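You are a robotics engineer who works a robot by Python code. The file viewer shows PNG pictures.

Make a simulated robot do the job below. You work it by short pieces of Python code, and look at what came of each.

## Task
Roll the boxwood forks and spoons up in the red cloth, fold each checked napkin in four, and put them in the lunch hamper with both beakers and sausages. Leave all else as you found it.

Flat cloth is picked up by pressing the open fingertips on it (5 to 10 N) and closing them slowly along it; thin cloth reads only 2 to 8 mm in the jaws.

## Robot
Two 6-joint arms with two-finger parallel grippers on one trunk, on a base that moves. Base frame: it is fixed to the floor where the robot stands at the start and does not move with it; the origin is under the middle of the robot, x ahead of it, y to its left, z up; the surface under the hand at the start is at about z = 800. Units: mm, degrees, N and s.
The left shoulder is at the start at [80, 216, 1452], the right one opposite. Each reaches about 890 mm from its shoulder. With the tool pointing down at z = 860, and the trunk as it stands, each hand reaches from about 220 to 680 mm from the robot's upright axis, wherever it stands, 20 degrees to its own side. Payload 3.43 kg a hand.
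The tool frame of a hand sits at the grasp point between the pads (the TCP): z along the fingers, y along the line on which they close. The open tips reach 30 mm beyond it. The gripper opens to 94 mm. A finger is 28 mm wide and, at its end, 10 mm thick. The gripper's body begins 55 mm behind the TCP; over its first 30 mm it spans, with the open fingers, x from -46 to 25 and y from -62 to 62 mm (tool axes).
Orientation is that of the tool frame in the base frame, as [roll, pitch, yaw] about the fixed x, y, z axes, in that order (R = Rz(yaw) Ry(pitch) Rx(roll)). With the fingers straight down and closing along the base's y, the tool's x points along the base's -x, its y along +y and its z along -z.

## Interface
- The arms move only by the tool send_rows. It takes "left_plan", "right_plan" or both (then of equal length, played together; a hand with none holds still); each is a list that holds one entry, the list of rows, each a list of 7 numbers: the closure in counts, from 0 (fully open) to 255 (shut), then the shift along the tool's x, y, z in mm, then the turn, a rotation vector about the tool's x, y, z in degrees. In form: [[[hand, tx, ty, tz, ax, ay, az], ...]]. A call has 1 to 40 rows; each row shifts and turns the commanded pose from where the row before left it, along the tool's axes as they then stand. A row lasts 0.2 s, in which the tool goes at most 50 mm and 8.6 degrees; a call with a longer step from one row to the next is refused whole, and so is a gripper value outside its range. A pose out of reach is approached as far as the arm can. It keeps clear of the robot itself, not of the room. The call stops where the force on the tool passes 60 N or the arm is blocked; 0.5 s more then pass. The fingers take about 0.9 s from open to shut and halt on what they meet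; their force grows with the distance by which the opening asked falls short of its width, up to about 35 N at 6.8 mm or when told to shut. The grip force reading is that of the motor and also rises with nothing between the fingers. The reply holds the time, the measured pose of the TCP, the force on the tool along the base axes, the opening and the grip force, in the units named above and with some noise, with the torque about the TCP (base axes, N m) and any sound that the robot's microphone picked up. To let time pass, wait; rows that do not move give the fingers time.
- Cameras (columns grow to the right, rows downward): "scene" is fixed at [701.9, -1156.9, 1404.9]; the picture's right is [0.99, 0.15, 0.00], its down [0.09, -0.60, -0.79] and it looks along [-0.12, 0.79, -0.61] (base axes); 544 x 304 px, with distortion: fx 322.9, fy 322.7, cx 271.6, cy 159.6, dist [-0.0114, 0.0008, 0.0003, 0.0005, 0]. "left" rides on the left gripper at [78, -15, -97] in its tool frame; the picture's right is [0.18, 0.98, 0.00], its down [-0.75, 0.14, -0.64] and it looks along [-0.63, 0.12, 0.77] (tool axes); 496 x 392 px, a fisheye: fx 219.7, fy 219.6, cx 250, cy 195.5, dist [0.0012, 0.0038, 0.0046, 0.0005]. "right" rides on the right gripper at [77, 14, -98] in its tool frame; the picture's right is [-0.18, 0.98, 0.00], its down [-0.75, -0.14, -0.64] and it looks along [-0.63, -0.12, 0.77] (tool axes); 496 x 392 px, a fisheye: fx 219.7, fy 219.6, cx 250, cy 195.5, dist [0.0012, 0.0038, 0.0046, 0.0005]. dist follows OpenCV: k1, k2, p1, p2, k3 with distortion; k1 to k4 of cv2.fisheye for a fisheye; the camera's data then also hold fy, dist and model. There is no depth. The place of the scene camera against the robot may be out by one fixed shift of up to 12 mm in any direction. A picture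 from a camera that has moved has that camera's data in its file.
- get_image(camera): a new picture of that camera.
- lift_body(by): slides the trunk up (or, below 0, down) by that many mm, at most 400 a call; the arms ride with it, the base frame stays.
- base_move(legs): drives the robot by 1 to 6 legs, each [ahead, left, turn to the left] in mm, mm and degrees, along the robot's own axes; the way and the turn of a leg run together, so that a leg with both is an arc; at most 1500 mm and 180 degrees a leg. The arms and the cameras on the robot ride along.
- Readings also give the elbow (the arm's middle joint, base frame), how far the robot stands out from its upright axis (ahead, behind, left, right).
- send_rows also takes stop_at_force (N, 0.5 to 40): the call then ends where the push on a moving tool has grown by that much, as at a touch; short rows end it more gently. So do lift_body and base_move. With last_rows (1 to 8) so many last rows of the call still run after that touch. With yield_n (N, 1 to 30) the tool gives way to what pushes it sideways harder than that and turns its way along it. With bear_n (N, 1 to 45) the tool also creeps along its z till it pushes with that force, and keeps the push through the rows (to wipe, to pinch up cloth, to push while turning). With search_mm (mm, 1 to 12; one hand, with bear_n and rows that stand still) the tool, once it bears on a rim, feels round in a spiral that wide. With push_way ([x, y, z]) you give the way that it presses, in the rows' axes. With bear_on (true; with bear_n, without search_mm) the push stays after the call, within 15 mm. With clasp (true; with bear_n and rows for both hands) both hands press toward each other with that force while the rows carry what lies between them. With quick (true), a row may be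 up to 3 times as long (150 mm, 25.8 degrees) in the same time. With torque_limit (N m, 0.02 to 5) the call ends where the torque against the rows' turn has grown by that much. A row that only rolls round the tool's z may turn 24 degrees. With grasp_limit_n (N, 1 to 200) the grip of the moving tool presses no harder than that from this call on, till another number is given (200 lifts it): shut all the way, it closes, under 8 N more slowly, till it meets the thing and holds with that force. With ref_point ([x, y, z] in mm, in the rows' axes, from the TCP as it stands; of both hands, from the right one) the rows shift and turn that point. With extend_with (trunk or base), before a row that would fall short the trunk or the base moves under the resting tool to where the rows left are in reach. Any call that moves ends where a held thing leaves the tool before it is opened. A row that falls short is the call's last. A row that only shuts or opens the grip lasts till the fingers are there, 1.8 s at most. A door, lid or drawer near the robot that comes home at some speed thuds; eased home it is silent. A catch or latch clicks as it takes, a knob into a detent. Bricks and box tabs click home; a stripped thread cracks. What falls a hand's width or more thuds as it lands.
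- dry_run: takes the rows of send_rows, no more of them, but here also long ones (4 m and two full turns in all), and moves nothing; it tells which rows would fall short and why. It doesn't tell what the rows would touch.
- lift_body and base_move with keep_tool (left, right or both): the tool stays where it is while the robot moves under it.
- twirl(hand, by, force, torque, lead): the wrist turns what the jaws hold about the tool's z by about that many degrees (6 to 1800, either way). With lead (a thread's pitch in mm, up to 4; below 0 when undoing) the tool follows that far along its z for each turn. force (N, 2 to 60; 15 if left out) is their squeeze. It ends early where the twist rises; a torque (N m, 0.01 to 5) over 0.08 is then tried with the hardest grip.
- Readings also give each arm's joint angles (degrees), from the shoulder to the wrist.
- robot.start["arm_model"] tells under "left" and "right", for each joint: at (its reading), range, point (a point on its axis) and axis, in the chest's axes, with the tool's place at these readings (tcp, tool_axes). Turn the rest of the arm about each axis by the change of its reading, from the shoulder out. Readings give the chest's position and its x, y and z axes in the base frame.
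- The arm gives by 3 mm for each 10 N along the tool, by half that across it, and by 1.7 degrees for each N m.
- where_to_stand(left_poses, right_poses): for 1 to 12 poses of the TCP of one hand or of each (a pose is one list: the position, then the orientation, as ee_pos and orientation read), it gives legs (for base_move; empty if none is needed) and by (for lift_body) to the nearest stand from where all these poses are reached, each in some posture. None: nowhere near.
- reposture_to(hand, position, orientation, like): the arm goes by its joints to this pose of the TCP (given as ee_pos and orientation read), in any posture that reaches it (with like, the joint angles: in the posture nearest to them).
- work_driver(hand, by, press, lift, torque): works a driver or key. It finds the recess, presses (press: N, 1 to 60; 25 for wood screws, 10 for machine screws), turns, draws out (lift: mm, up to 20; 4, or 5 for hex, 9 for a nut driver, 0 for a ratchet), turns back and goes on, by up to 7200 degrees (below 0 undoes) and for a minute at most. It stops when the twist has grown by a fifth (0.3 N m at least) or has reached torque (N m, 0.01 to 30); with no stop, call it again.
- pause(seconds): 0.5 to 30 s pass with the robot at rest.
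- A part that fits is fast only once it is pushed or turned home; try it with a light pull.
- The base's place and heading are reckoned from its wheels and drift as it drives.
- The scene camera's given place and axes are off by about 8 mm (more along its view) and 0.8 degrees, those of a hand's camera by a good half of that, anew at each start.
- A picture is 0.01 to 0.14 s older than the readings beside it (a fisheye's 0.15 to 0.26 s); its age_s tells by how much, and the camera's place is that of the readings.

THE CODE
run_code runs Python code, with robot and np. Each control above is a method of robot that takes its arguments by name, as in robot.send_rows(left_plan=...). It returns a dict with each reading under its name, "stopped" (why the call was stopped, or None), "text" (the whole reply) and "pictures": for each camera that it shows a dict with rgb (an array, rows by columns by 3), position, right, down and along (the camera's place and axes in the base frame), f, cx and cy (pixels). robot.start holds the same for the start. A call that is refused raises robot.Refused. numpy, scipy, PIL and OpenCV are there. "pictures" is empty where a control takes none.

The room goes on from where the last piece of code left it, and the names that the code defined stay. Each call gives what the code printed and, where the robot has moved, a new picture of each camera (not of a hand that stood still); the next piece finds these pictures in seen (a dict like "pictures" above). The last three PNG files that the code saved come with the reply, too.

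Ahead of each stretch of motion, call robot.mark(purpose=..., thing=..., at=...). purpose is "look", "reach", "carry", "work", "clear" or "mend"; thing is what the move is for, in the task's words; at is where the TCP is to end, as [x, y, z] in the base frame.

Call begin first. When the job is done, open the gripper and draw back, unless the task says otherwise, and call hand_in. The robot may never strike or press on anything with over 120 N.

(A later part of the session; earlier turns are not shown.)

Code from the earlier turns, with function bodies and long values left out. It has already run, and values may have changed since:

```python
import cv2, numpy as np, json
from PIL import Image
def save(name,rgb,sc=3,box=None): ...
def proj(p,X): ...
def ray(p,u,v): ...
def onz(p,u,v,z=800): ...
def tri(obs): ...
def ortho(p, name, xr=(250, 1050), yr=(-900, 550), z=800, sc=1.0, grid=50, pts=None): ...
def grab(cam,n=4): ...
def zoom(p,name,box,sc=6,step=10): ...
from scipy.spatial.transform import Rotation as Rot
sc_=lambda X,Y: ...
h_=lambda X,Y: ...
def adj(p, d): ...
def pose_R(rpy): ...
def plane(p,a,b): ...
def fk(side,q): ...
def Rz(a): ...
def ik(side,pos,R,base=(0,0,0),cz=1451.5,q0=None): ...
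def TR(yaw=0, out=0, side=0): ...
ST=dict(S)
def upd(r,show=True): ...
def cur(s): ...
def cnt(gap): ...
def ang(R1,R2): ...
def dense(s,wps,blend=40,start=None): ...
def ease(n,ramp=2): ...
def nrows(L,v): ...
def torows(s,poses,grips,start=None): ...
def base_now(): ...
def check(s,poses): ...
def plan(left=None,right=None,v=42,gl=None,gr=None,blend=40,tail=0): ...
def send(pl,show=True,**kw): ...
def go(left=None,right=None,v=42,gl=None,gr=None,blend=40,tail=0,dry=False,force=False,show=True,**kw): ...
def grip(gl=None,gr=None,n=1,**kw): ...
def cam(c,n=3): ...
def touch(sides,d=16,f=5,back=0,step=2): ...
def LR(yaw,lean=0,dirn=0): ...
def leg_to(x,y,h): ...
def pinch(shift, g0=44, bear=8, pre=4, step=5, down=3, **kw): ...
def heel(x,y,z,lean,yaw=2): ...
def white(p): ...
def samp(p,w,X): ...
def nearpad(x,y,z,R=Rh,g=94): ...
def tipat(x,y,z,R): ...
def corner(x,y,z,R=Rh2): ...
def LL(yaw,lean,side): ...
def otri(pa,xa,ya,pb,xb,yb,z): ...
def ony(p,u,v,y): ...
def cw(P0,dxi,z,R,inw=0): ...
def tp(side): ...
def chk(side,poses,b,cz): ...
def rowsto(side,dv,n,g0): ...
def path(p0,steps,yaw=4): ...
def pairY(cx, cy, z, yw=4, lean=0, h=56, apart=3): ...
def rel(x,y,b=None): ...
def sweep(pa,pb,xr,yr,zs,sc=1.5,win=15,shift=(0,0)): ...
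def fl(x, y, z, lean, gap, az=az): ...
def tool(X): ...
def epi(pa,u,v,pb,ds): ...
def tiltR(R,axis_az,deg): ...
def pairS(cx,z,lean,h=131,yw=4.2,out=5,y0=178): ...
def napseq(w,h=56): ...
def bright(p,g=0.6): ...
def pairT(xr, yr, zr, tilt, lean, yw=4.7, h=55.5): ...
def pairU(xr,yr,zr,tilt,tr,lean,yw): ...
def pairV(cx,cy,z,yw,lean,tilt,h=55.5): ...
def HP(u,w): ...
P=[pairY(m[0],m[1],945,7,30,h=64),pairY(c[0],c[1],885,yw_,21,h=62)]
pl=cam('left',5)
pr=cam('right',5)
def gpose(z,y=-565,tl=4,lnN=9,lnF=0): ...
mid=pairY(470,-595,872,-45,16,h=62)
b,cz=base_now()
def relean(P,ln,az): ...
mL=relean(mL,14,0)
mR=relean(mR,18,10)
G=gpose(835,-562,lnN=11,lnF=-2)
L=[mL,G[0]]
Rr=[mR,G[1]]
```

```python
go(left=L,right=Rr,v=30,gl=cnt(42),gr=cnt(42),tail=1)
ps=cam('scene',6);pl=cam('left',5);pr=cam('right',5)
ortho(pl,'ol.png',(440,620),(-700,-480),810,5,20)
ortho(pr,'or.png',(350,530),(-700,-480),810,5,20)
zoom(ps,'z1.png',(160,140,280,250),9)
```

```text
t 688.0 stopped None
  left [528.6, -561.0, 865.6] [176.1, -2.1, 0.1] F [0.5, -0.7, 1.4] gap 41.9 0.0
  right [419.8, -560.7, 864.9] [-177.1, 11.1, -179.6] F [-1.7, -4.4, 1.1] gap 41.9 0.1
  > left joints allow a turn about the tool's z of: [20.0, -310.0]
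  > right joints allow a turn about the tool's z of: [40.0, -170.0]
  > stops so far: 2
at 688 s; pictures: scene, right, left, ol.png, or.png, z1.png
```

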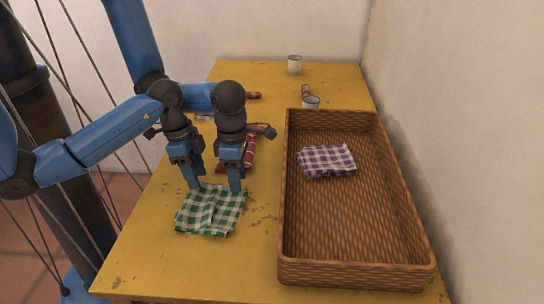

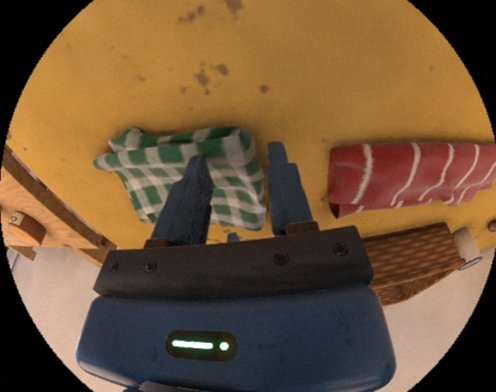

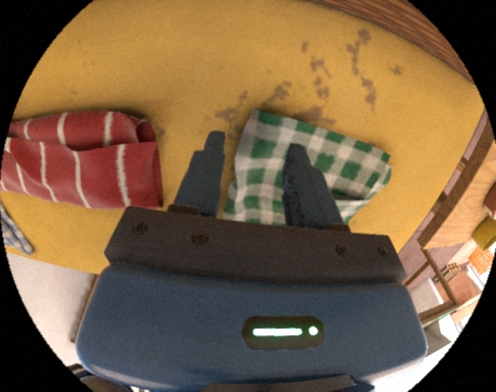

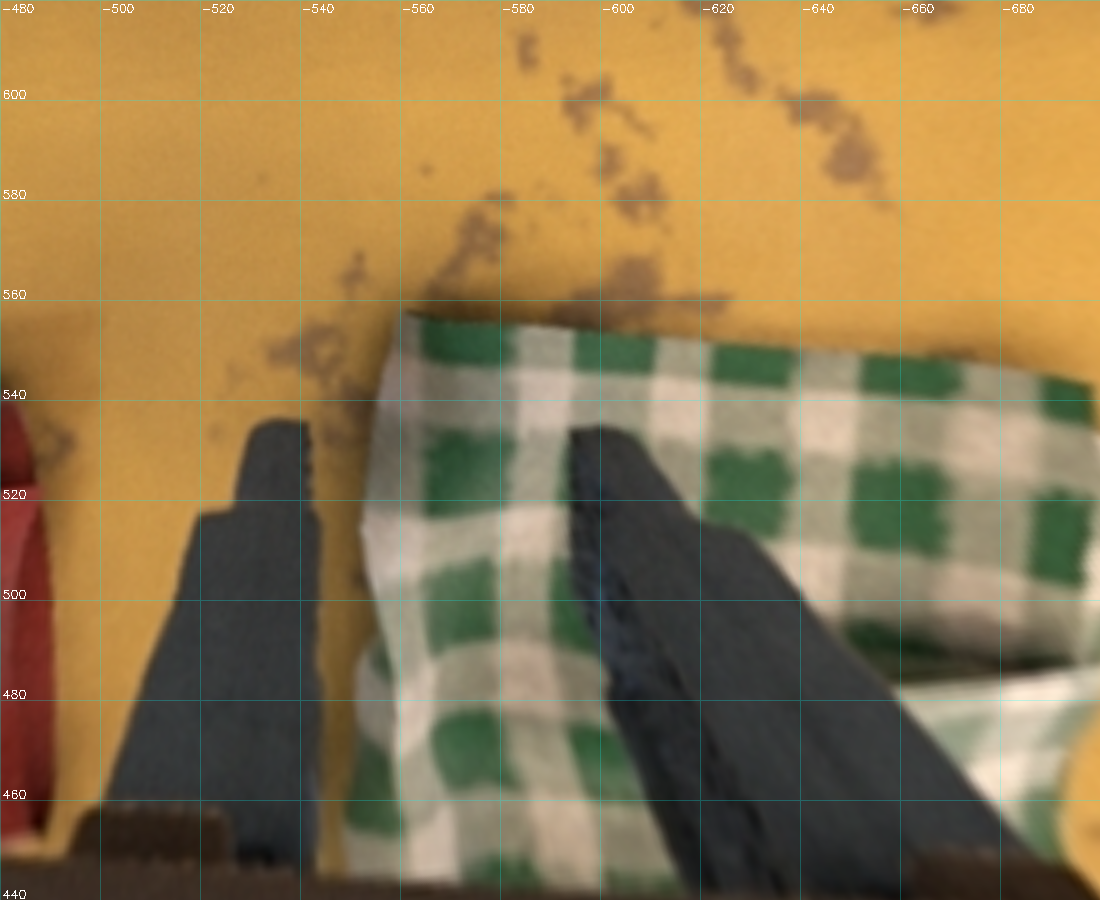

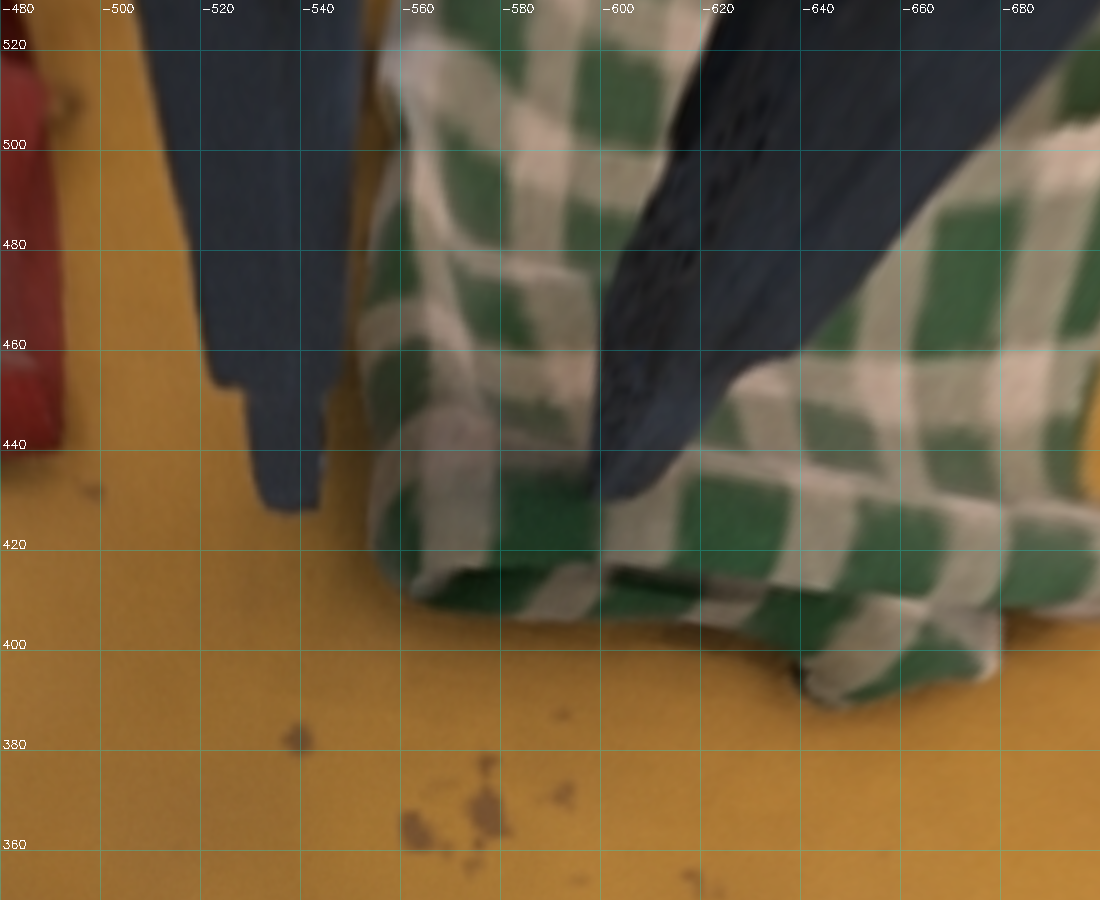

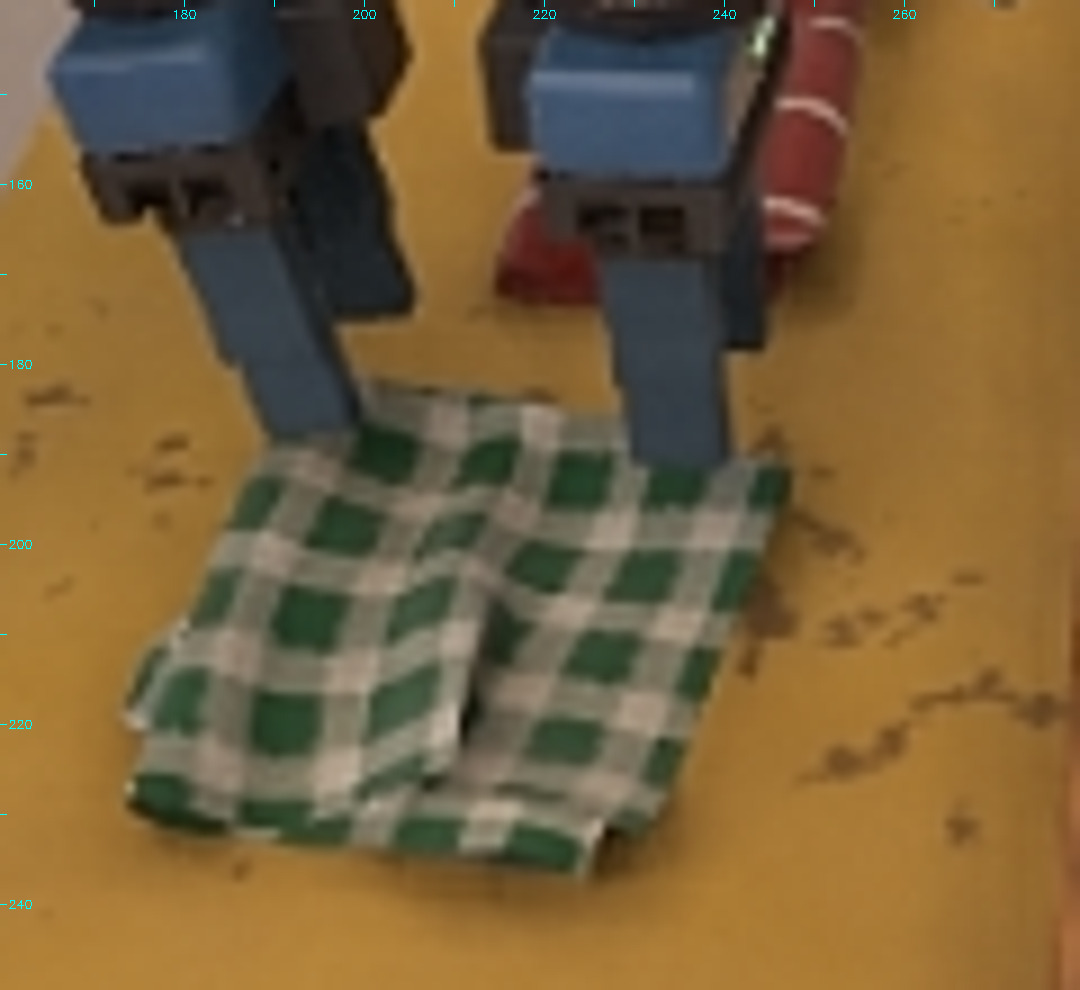

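```python
print(cur('left'),cur('right'),tp('left'),tp('right'),base_now())
```

```text
(array([ 528.6, -561. ,  865.6]), array([[ 9.99326872e-01, -7.51042031e-04,  3.66775054e-02],
       [ 1.74415619e-03, -9.97687109e-01, -6.79513799e-02],
       [ 3.66437087e-02,  6.79696112e-02, -9.97014228e-01]])) (array([ 419.8, -560.7,  864.9]), array([[-0.98126875,  0.0027677 ,  0.19262393],
       [-0.00685066,  0.99876302, -0.04924938],
       [-0.19252197, -0.04964648, -0.98003598]])) [ 529.70032516 -563.0385414   835.68957316] [ 425.57871795 -562.17748147  835.49892064] ([97.0, -534.6, -7.5], 1358.5)
at 688 s; pictures: none, as the robot has not moved
```

```python
pl_=cam('left'); pr_=cam('right'); ps_=cam('scene')
a=np.hstack([pl_['rgb'],pr_['rgb']]); Image.fromarray(cv2.resize(a,None,fx=1.6,fy=1.6,interpolation=cv2.INTER_CUBIC)).save('a.png')
Image.fromarray(cv2.resize(ps_['rgb'],None,fx=2.5,fy=2.5,interpolation=cv2.INTER_CUBIC)).save('b.png')
A=ortho(pl_,None,(350,650),(-760,-460),810,2.2,50);B=ortho(pr_,None,(350,650),(-760,-460),810,2.2,50)
Image.fromarray(np.hstack([A,B])).save('c.png')
```

```text
at 688 s; pictures: a.png, b.png, c.png
```

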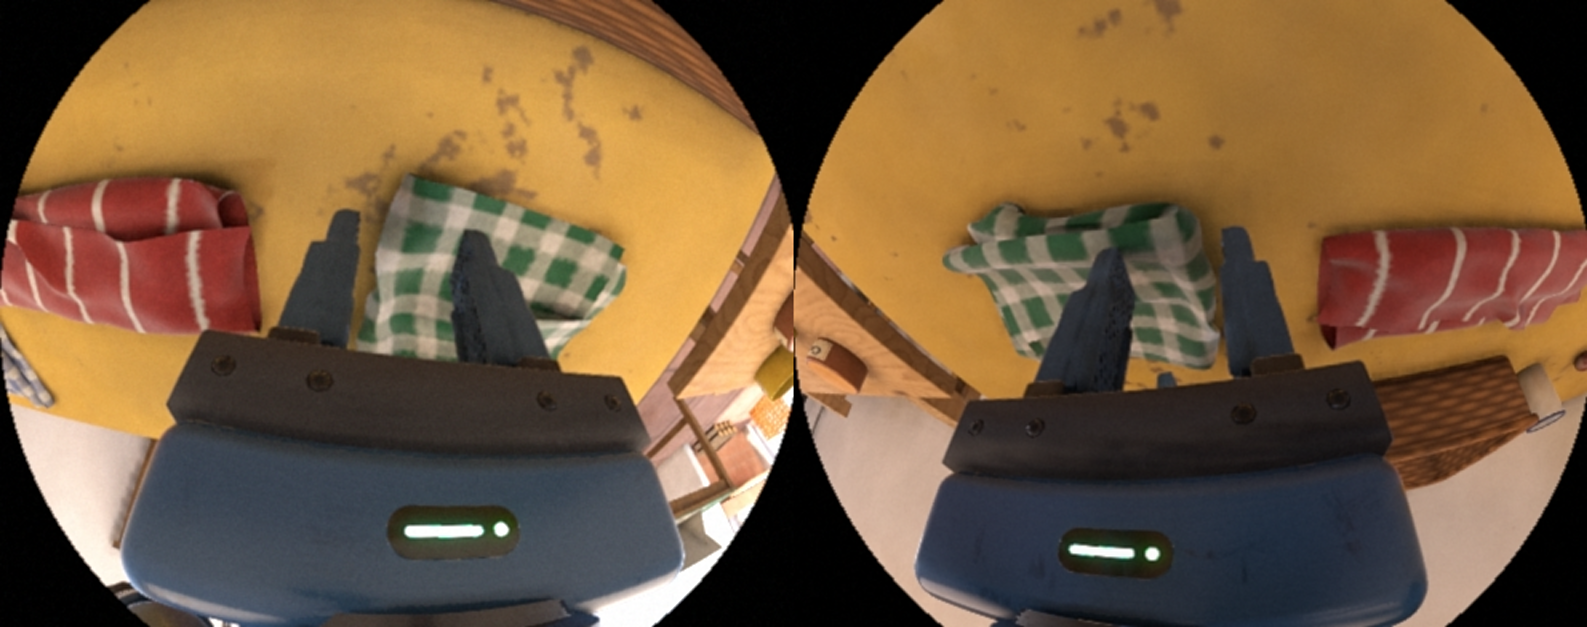

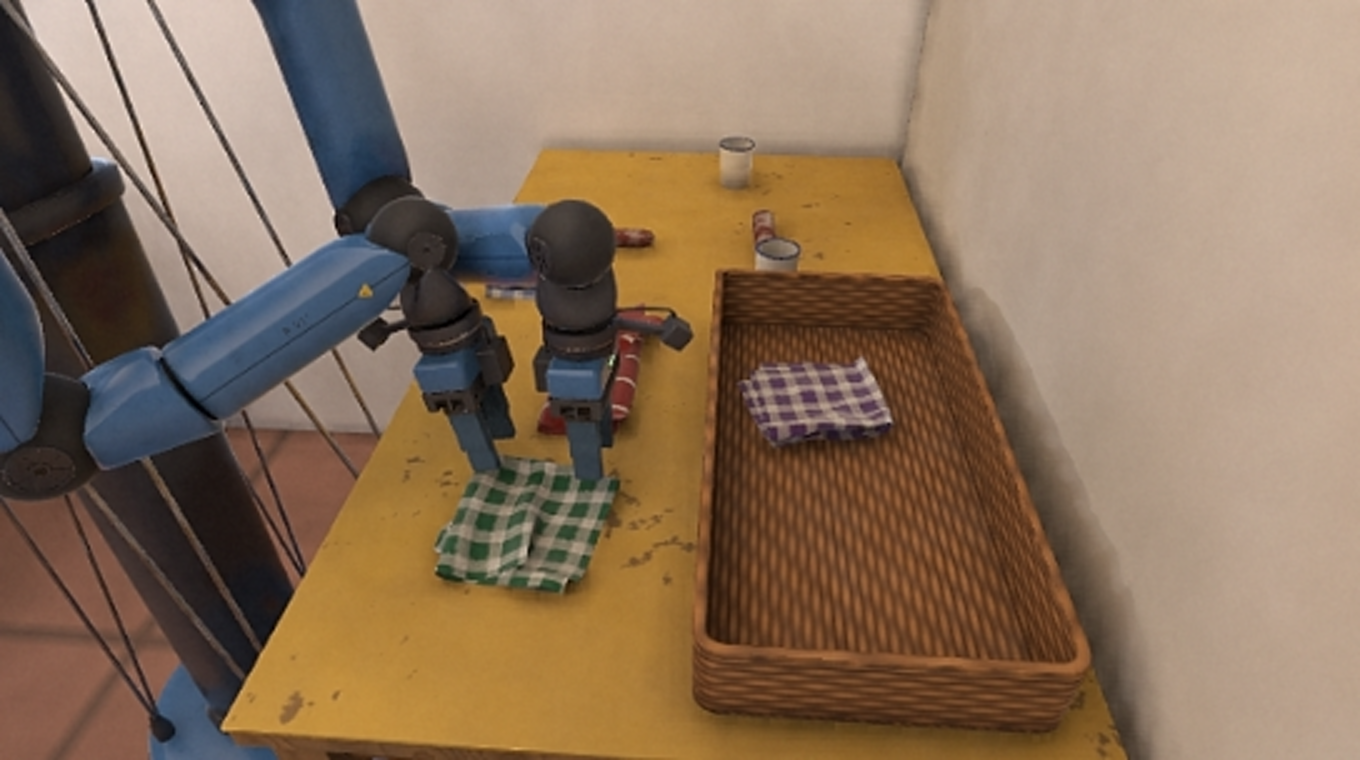

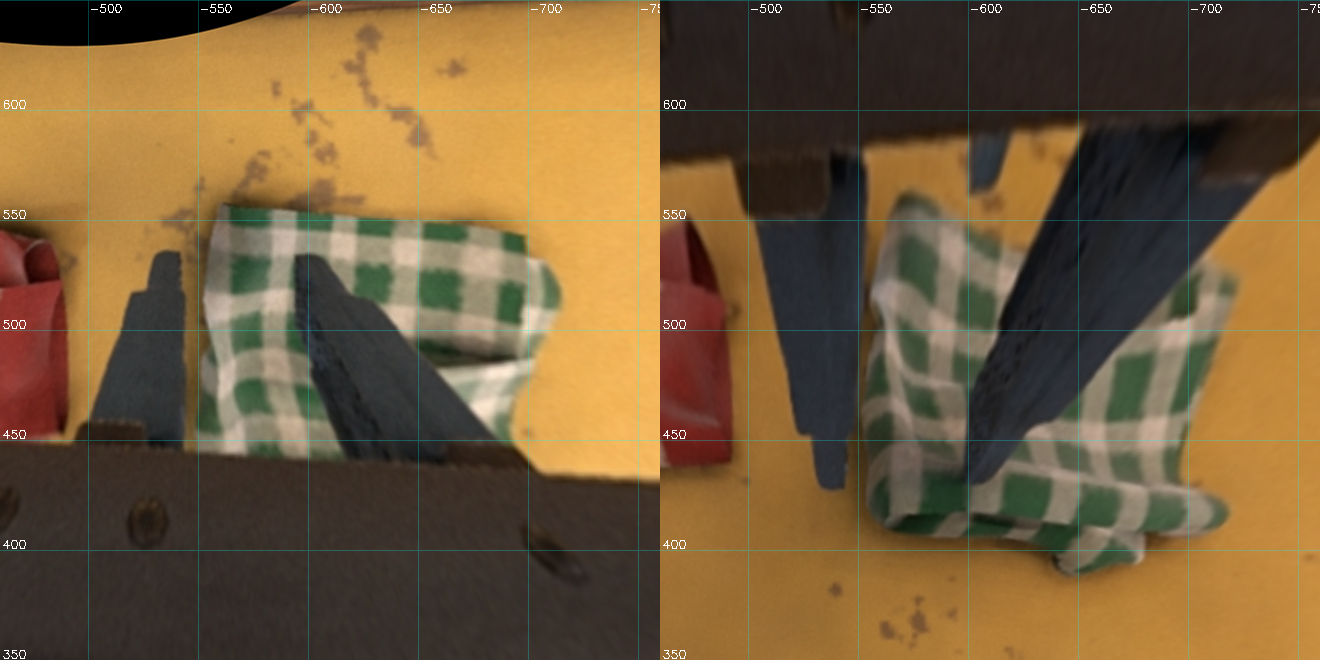

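```python
robot.mark(purpose='reach',thing='green checked napkin',at=[478,-566,836])
L,R=gpose(809,y=-566)
L=(L[0]+[3,0,0],L[1])
r=go(left=[L],right=[R],v=14,tail=1)
print(tp('left'),tp('right'))
pl_=cam('left'); pr_=cam('right')
a=np.hstack([pl_['rgb'],pr_['rgb']]); Image.fromarray(cv2.resize(a,None,fx=1.6,fy=1.6,interpolation=cv2.INTER_CUBIC)).save('a.png')
```

```text
t 689.0 stopped None
  left [533.3, -564.7, 838.6] [175.9, -0.1, 0.0] F [1.0, -0.3, 2.1] gap 41.9 0.0
  right [420.0, -564.3, 838.5] [-177.1, 8.9, -179.7] F [-1.7, -2.4, 0.9] gap 42.2 0.0
  > left joints allow a turn about the tool's z of: [20.0, -310.0]
  > right joints allow a turn about the tool's z of: [130.0, -210.0]
  > stops so far: 2
[ 533.35222585 -566.84492333  808.67682209] [ 424.64325127 -565.79349678  808.89916074]
at 689 s; pictures: scene, right, left, a.png
```

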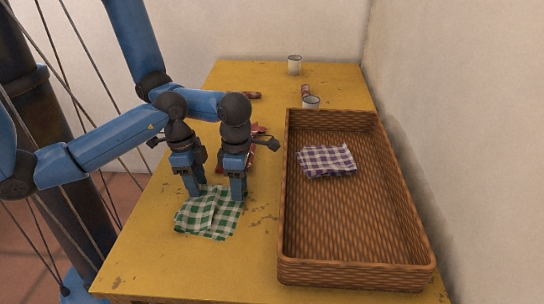

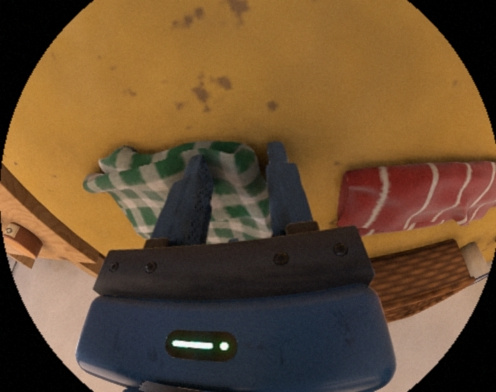

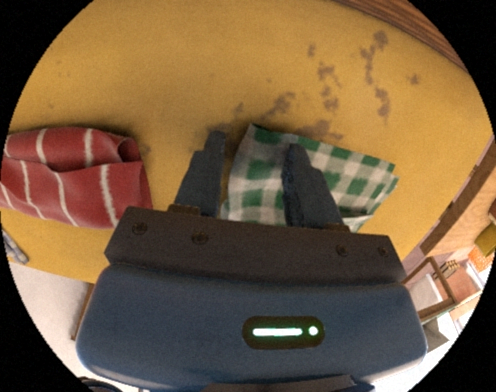

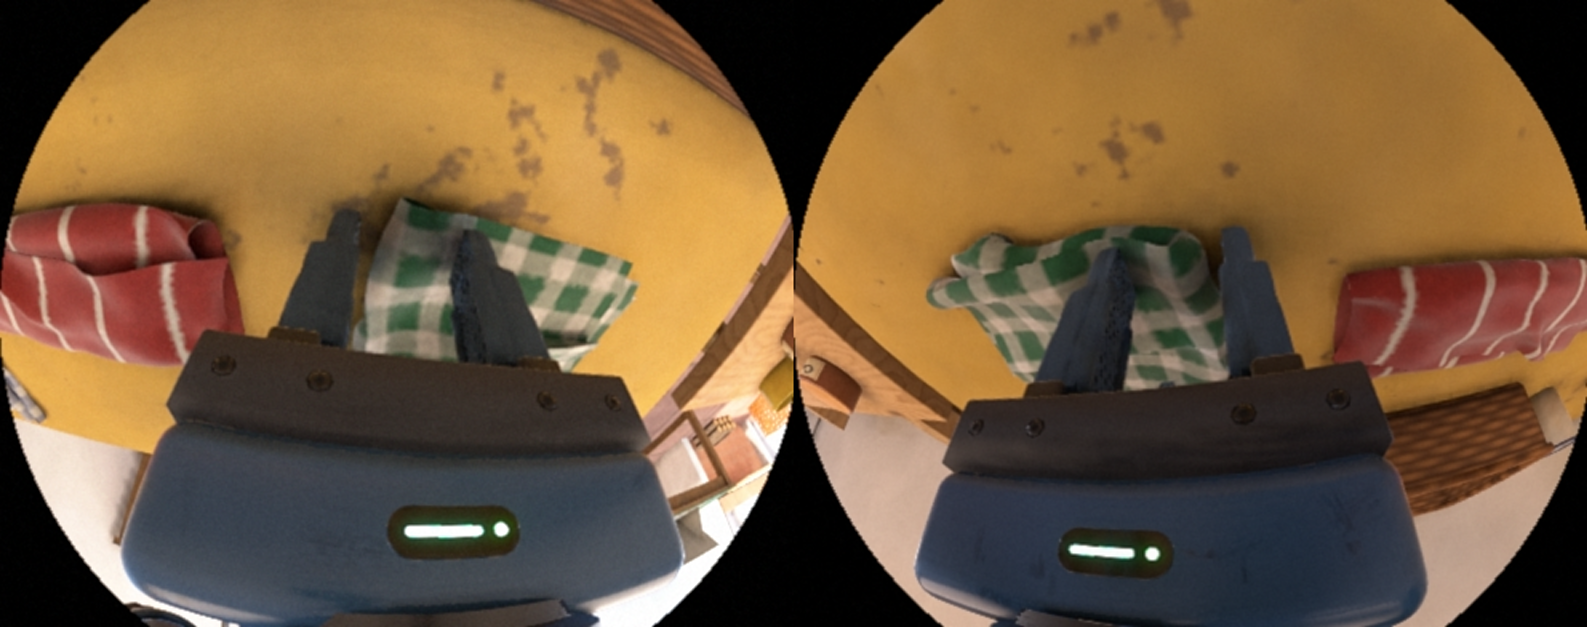

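```python
r=pinch({'left':(0,-17),'right':(0,-17)},g0=42,bear=7,step=4)
print(tp('left'),tp('right'))
pl_=cam('left'); pr_=cam('right')
a=np.hstack([pl_['rgb'],pr_['rgb']]); Image.fromarray(cv2.resize(a,None,fx=1.6,fy=1.6,interpolation=cv2.INTER_CUBIC)).save('a.png')
ps_=cam('scene'); zoom(ps_,'b.png',(140,130,300,260),6)
```

```text
t 692.2 stopped None
  left [533.6, -581.5, 832.4] [175.8, 0.2, 0.0] F [1.0, 2.8, 5.5] gap 6.4 6.7
  right [420.9, -579.9, 833.4] [-177.3, 9.1, -179.7] F [-1.2, 1.4, 7.4] gap 4.5 6.0
  > left joints allow a turn about the tool's z of: [20.0, -310.0]
  > right joints allow a turn about the tool's z of: [130.0, -180.0]
  > stops so far: 2
[ 533.49556168 -583.69714591  802.48074796] [ 425.64680922 -581.28835843  803.81047038]
at 692 s; pictures: scene, right, left, a.png, b.png
```

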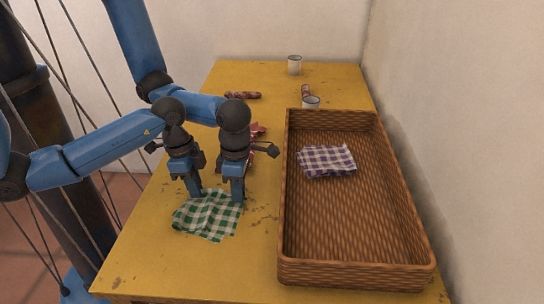

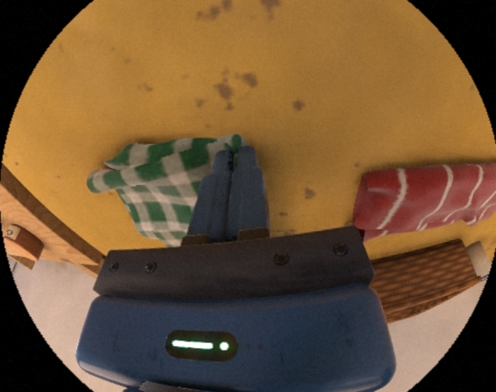

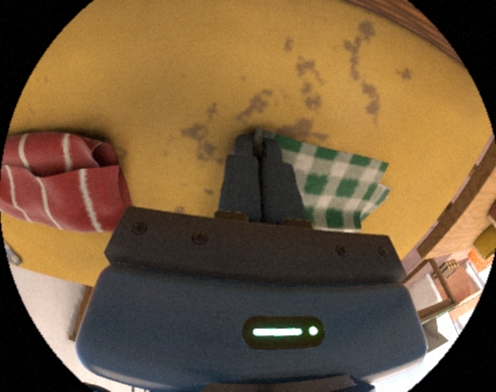

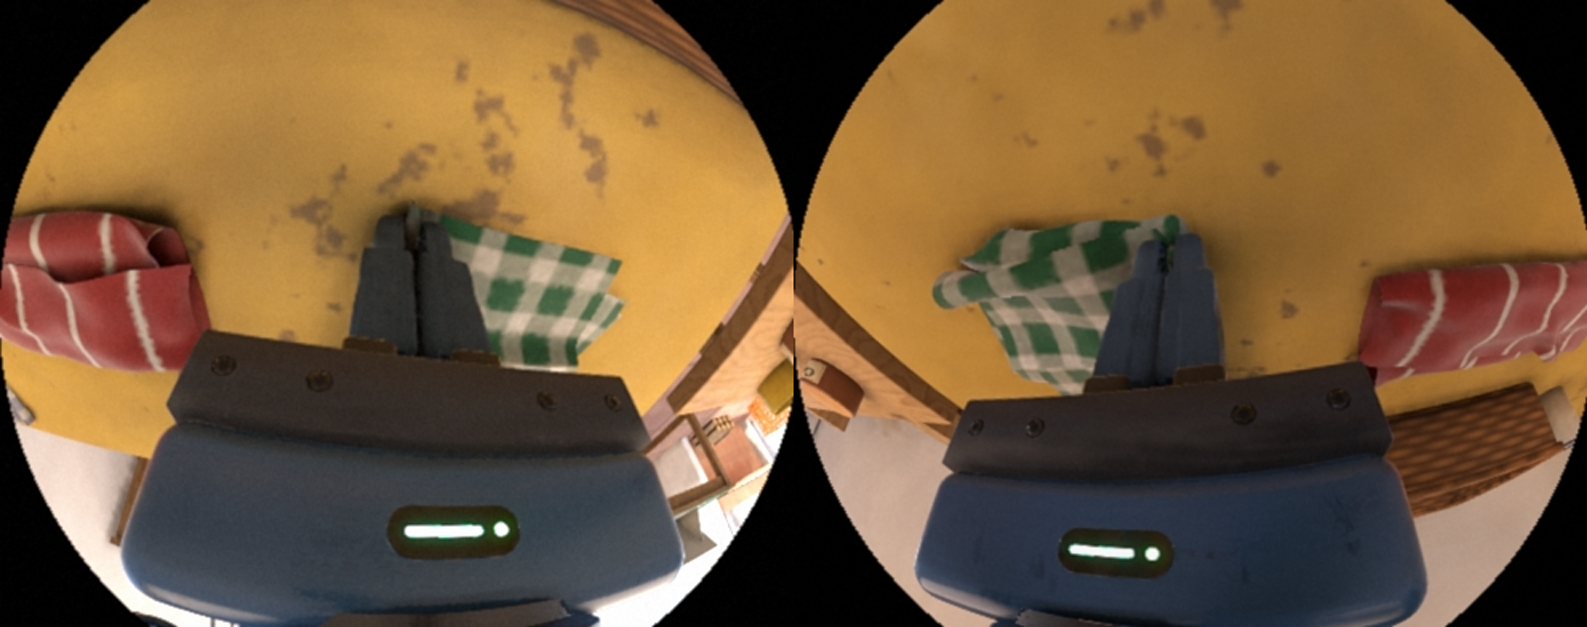

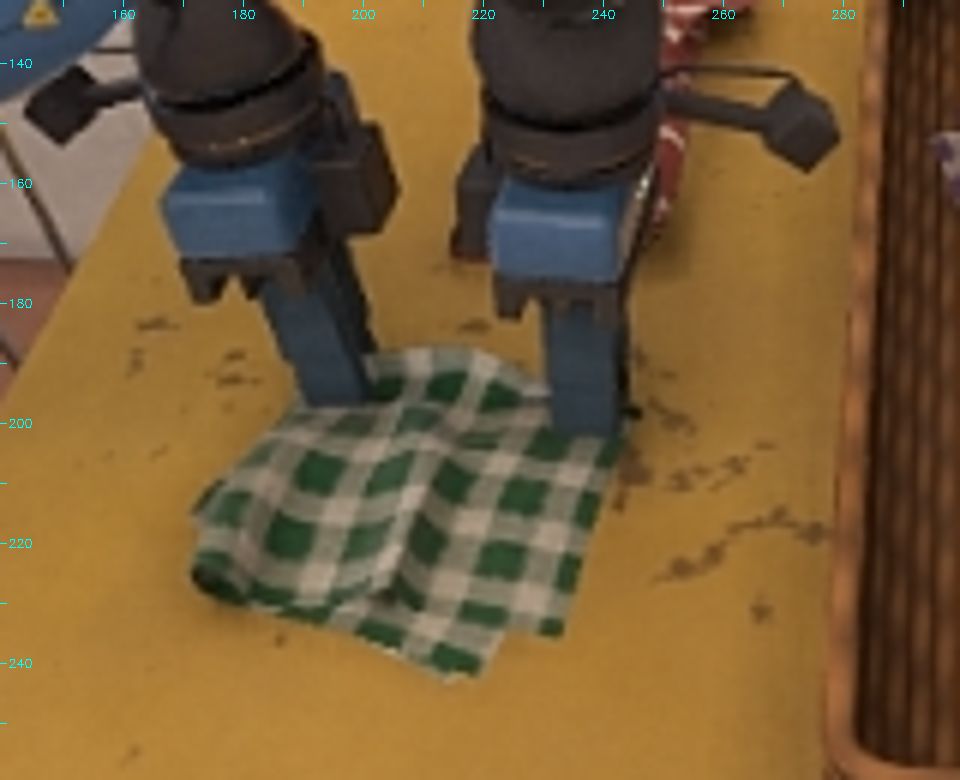

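```python
robot.mark(purpose='carry',thing='green checked napkin',at=[478,-582,1000])
r=upd(robot.lift_body(by=165))
print(tp('left'),tp('right'),base_now(),ST['left_opening'] if 'left_opening' in ST else [k for k in ST])
pl_=cam('left'); pr_=cam('right')
a=np.hstack([pl_['rgb'],pr_['rgb']]); Image.fromarray(cv2.resize(a,None,fx=1.6,fy=1.6,interpolation=cv2.INTER_CUBIC)).save('a.png')
ps_=cam('scene'); zoom(ps_,'b.png',(120,80,300,250),5)
```

```text
t 694.7 stopped None
  left [533.6, -582.4, 979.9] [175.9, 0.3, 0.0] F [1.7, -0.8, -0.4] gap 2.2 35.0
  right [420.5, -581.4, 979.6] [-177.2, 8.8, -179.7] F [-0.4, -2.4, -1.5] gap 2.6 34.9
  > right hand out of reach, approached as far as the arm can: row 1
  > stops so far: 2
[ 533.44332308 -584.54492333  949.97718669] [ 425.0917062  -582.84147085  949.98854283] ([97.0, -534.6, -7.5], 1508.5) ['stopped', 'text', 'time_s', 'left_ee_pos', 'left_orientation', 'left_wrist_force', 'left_ft_torque', 'left_finger_gap', 'left_finger_force', 'left_joint angles', 'left_elbow', 'right_ee_pos', 'right_orientation', 'right_wrist_force', 'right_ft_torque', 'right_finger_gap', 'right_finger_force', 'right_joint angles', 'right_elbow', 'trunk travel left (down, up)', 'robot x, y, heading', 'stands out', 'chest position', 'chest axes', 'pictures', 'arm_model', "left joints allow a turn about the tool's z of", "right joints allow a turn about the tool's z of", 'stopped in row 6 (right hand)', 'left_mean force', 'right_mean force', 'right hand out of reach, approached as far as the arm can', 'left_still pressing with', 'stops so far', 'stopped in leg 1', 'left hand out of reach, approached as far as the arm can', 'stopped in row 25 (right hand)']
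at 695 s; pictures: scene, right, left, a.png, b.png
```

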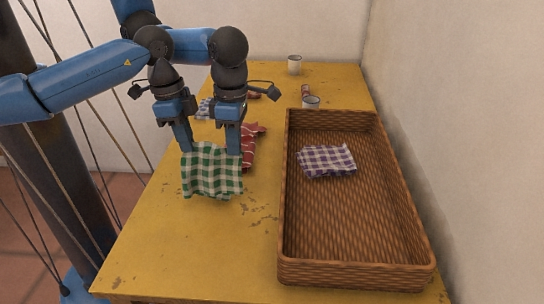

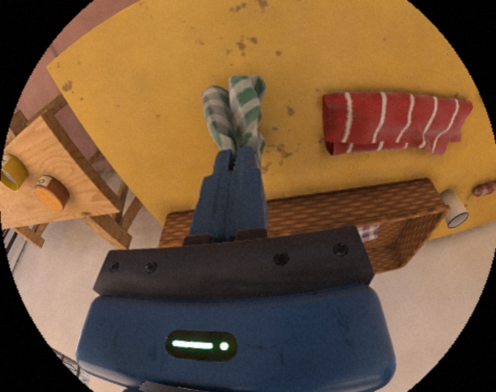

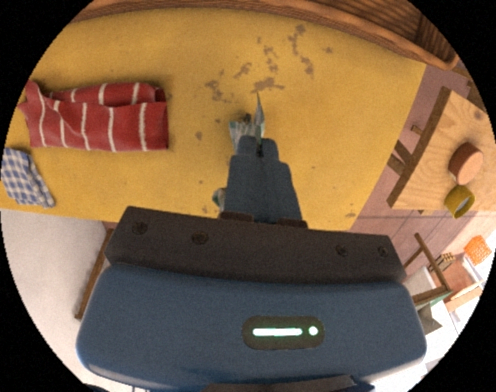

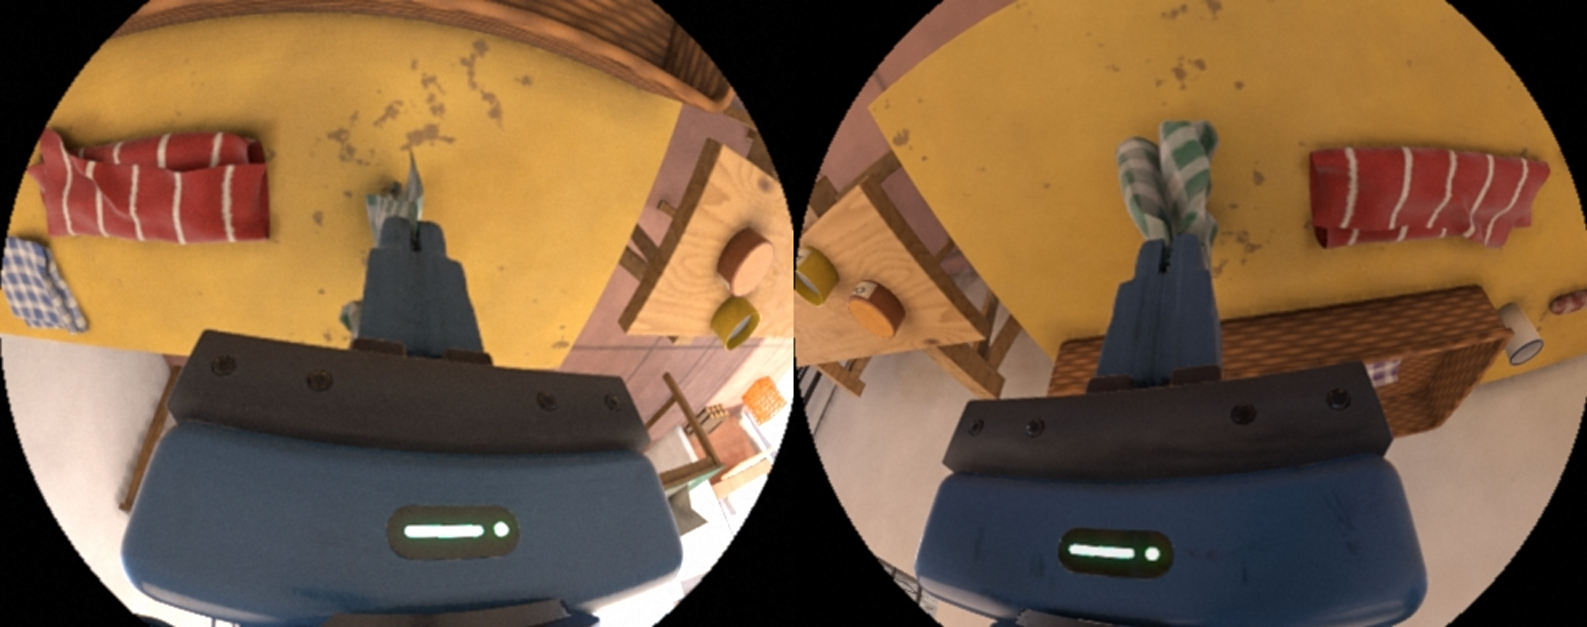

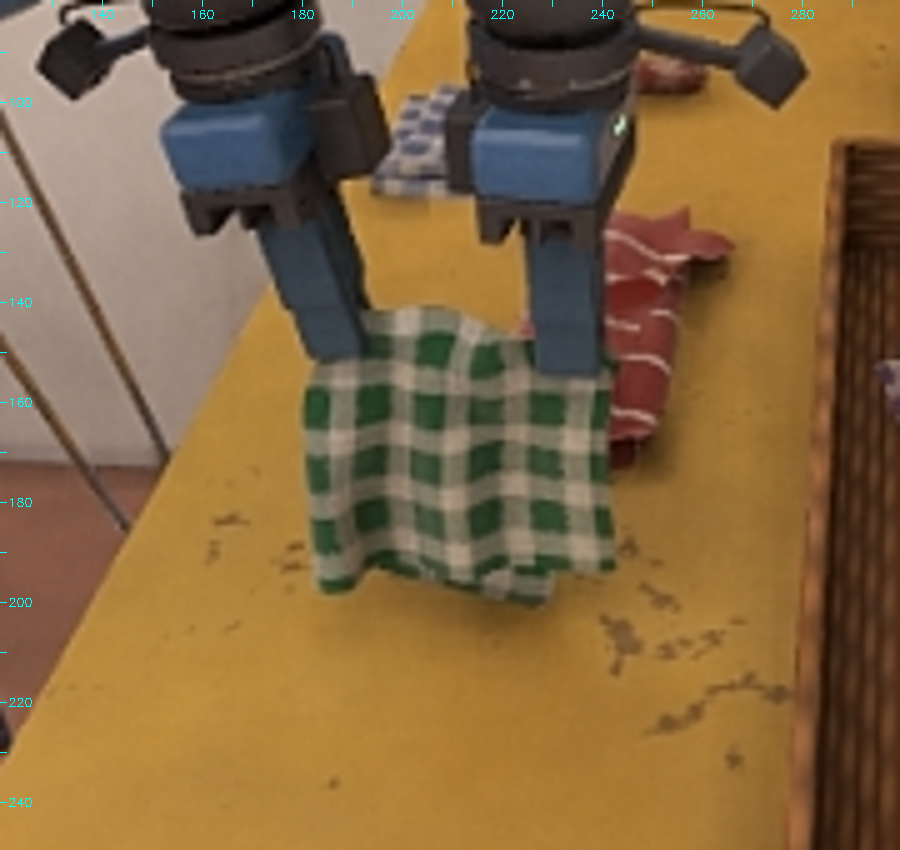

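```python
W=455
c0=np.array([479.3,-583.7]); c1=HP(-65,W); print(c1)
def turnpath(c0,c1,z0,z1,y0,y1,l1,h0,h1,n=6):
    Ls=[];Rs=[]
    for i in range(1,n+1):
        f=i/n; fc=f**1.5; fl=max(0,(f-0.2)/0.8)
        c=c0+(c1-c0)*fc; yw=y0+(y1-y0)*f
        e=np.array([-np.sin(np.radians(yw)),np.cos(np.radians(yw))]); h=h0+(h1-h0)*min(1,2*f)
        ap=4.5-1.5*f
        Lm=Rot.from_rotvec(np.array([np.sin(np.radians(4)),-np.cos(np.radians(4)),0.])*np.radians(l1*fl)).as_matrix()
        RL=Lm@LR(-90+yw,ap,-90+yw); RR=Lm@LR(90+yw,ap,90+yw)
        z=z0+(z1-z0)*min(1,1.5*f)
        Ls.append(tipat(c[0]+e[0]*h,c[1]+e[1]*h,z,RL)); Rs.append(tipat(c[0]-e[0]*h,c[1]-e[1]*h,z,RR))
    return Ls,Rs
Ls,Rs=turnpath(c0,c1,950,970,-91,4,35,54.2,57)
b=base_now()[0]
print(chk('left',Ls,b,1508)); print(chk('right',Rs,b,1508))
drag=[(-65,970,35),(-25,962,33),(20,948,30),(85,895,24),(130,843,21),(150,824,20)]
D=[pairY(*HP(u,W),z,4,ln,h=57) for u,z,ln in drag]
for cz in (1400,1350,1308,1280):
    print(cz,chk('left',[d[0] for d in D],b,cz)); print(cz,chk('right',[d[1] for d in D],b,cz))
go(left=Ls,right=Rs,v=25,dry=True)
print(ST['left_joint angles'],ST['right_joint angles'],ST['trunk travel left (down, up)'])
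```

```text
[ 603.89753229 -702.42581366]
[(90, -104, 0.0), (93, -100, 0.0), (96, -94, 0.0), (97, -88, 0.0), (95, -81, 0.0), (90, -74, 0.0)]
[(112, -100, 0.0), (114, -95, 0.0), (115, -88, 0.0), (114, -81, 0.0), (110, -74, 0.0), (104, -65, 0.0)]
1400 [(105, -91, 0.0), (99, -89, 0.0), (89, -86, 0.0), (65, -75, 0.0), (30, -57, 0.0), (23, -50, 17.1)]
1400 [(120, -85, 0.0), (111, -85, 0.0), (99, -84, 0.0), (72, -75, 0.0), (40, -60, 0.0), (23, -49, 10.3)]
1350 [(111, -99, 0.0), (104, -97, 0.0), (95, -93, 0.0), (73, -84, 0.0), (47, -70, 0.0), (28, -60, 0.0)]
1350 [(125, -94, 0.0), (117, -94, 0.0), (105, -92, 0.0), (80, -84, 0.0), (53, -71, 0.0), (36, -62, 0.0)]
1308 [(114, -105, 0.0), (108, -103, 0.0), (99, -100, 0.0), (78, -90, 0.0), (56, -78, 0.0), (43, -71, 0.0)]
1308 [(129, -102, 0.0), (120, -101, 0.0), (109, -99, 0.0), (85, -90, 0.0), (61, -79, 0.0), (48, -72, 0.0)]
1280 [(116, -110, 0.0), (110, -107, 0.0), (101, -104, 0.0), (81, -94, 0.0), (60, -82, 0.0), (49, -76, 0.0)]
1280 [(131, -108, 0.0), (122, -106, 0.0), (111, -103, 0.0), (87, -95, 0.0), (65, -83, 0.0), (53, -77, 0.0)]
ik left worst 0 [-42.6   7.9   0.   90.1 -26.7 -74.9 -35.1] elbow z 1152.0 rows 24
ik right worst 0 [ -3.6  -4.6   0.  104.4   8.2 -65.6 -99.9] elbow z 1144.0 rows 24
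every row is in reach
[-27.5, 7.8, 0.0, 94.2, 3.6, -99.8, -144.1] [-45.8, -7.3, 0.0, 110.7, -7.7, -98.0, 36.5] [-840.0, 0.0]
at 695 s; pictures: scene
```

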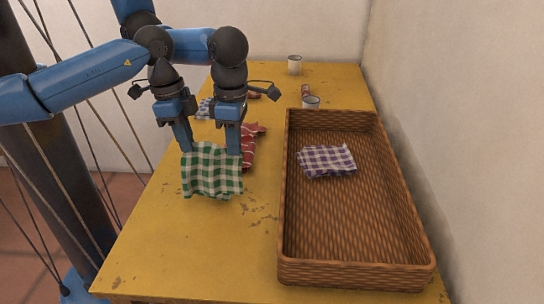

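```python
def spacing(Ls,Rs,v):
    pl,PS=plan(Ls,Rs,v,None,None,40,0)
    return [round(float(np.linalg.norm((a[0]+a[1]@[0,0,30])-(b[0]+b[1]@[0,0,30])))) for a,b in zip(PS['left'],PS['right'])]
sp=spacing(Ls,Rs,25); print(sp)
assert min(sp)>=106 and max(sp)<=116
robot.mark(purpose='carry',thing='green checked napkin',at=[590,-703,995])
r=go(left=Ls,right=Rs,v=25)
print(tp('left'),tp('right'))
ps_=cam('scene'); zoom(ps_,'b.png',(170,100,370,290),4.5)
```

```text
[108, 108, 108, 109, 110, 110, 111, 111, 112, 112, 113, 113, 113, 113, 113, 113, 113, 113, 113, 113, 113, 113, 114, 114]
t 701.0 stopped None
  left [582.4, -645.3, 994.8] [145.1, 2.5, 92.2] F [-0.7, -0.3, 1.3] gap 2.2 34.7
  right [591.3, -761.5, 995.5] [-144.7, 2.4, -84.2] F [-3.3, -1.1, 1.1] gap 2.6 35.1
  > left joints allow a turn about the tool's z of: [130.0, -200.0]
  > right joints allow a turn about the tool's z of: [270.0, -70.0]
  > stops so far: 2
[ 599.59292379 -645.71354181  970.21886181] [ 608.44337019 -758.72807534  971.03734904]
Traceback (most recent call last):
  File "code244", line 9, in <module>
    ps_=cam('scene'); zoom(ps_,'b.png',(170,100,370,290),4.5)
                      ~~~~^^^^^^^^^^^^^^^^^^^^^^^^^^^^^^^^^^^
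  File "code3", line 9, in zoom
    im=Image.fromarray(p['rgb']).crop(box); im=np.array(im.resize((im.width*sc,im.height*sc),Image.BICUBIC))
                                                        ~~~~~~~~~^^^^^^^^^^^^^^^^^^^^^^^^^^^^^^^^^^^^^^^^^^
TypeError: 'float' object cannot be interpreted as an integer
at 701 s; pictures: scene, right, left
```

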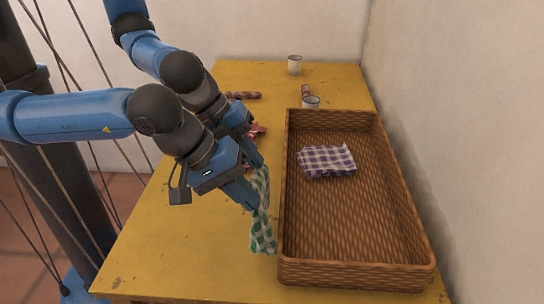

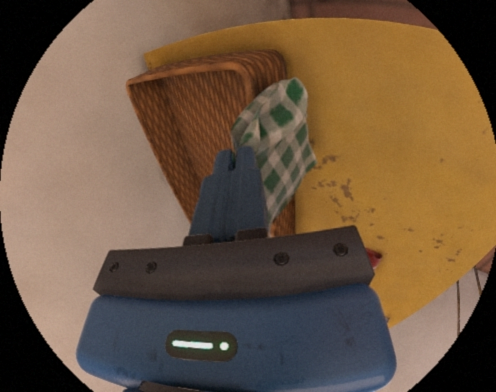

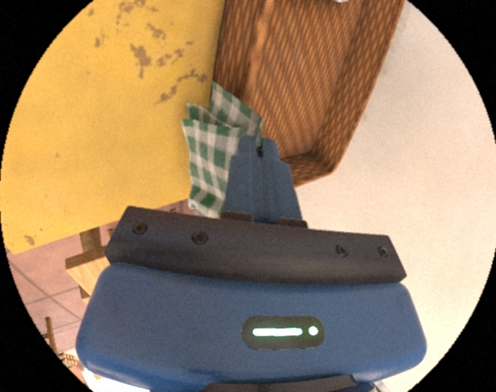

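```python
robot.mark(purpose='carry',thing='green checked napkin',at=[590,-703,995])
r=upd(robot.lift_body(by=-195,keep_tool='both'))
print(tp('left'),tp('right'),base_now())
pl_=cam('left'); pr_=cam('right')
a=np.hstack([pl_['rgb'],pr_['rgb']]); Image.fromarray(cv2.resize(a,None,fx=1.6,fy=1.6,interpolation=cv2.INTER_CUBIC)).save('a.png')
pts=[HP(u,w) for u in (0,131,262) for w in (548,455,245)]
A=ortho(pl_,None,(560,980),(-880,-400),880,1.5,50,pts);B=ortho(pr_,None,(560,980),(-880,-400),880,1.5,50,pts)
Image.fromarray(np.hstack([A,B])).save('b.png')
A=ortho(pl_,None,(560,980),(-880,-400),806,1.5,50,pts);B=ortho(pr_,None,(560,980),(-880,-400),806,1.5,50,pts)
Image.fromarray(np.hstack([A,B])).save('c.png')
```

```text
t 704.6 stopped None
  left [582.7, -645.0, 995.4] [145.1, 2.5, 92.1] F [0.3, -1.3, 1.2] gap 2.2 35.1
  right [592.1, -761.6, 996.6] [-144.7, 2.4, -84.2] F [-2.1, -2.6, 0.4] gap 2.6 34.8
  > stops so far: 2
[ 599.89217584 -645.44354848  970.81886181] [ 609.24337019 -758.82807534  972.13734904] ([97.0, -534.6, -7.5], 1313.9)
at 705 s; pictures: scene, a.png, b.png, c.png
```

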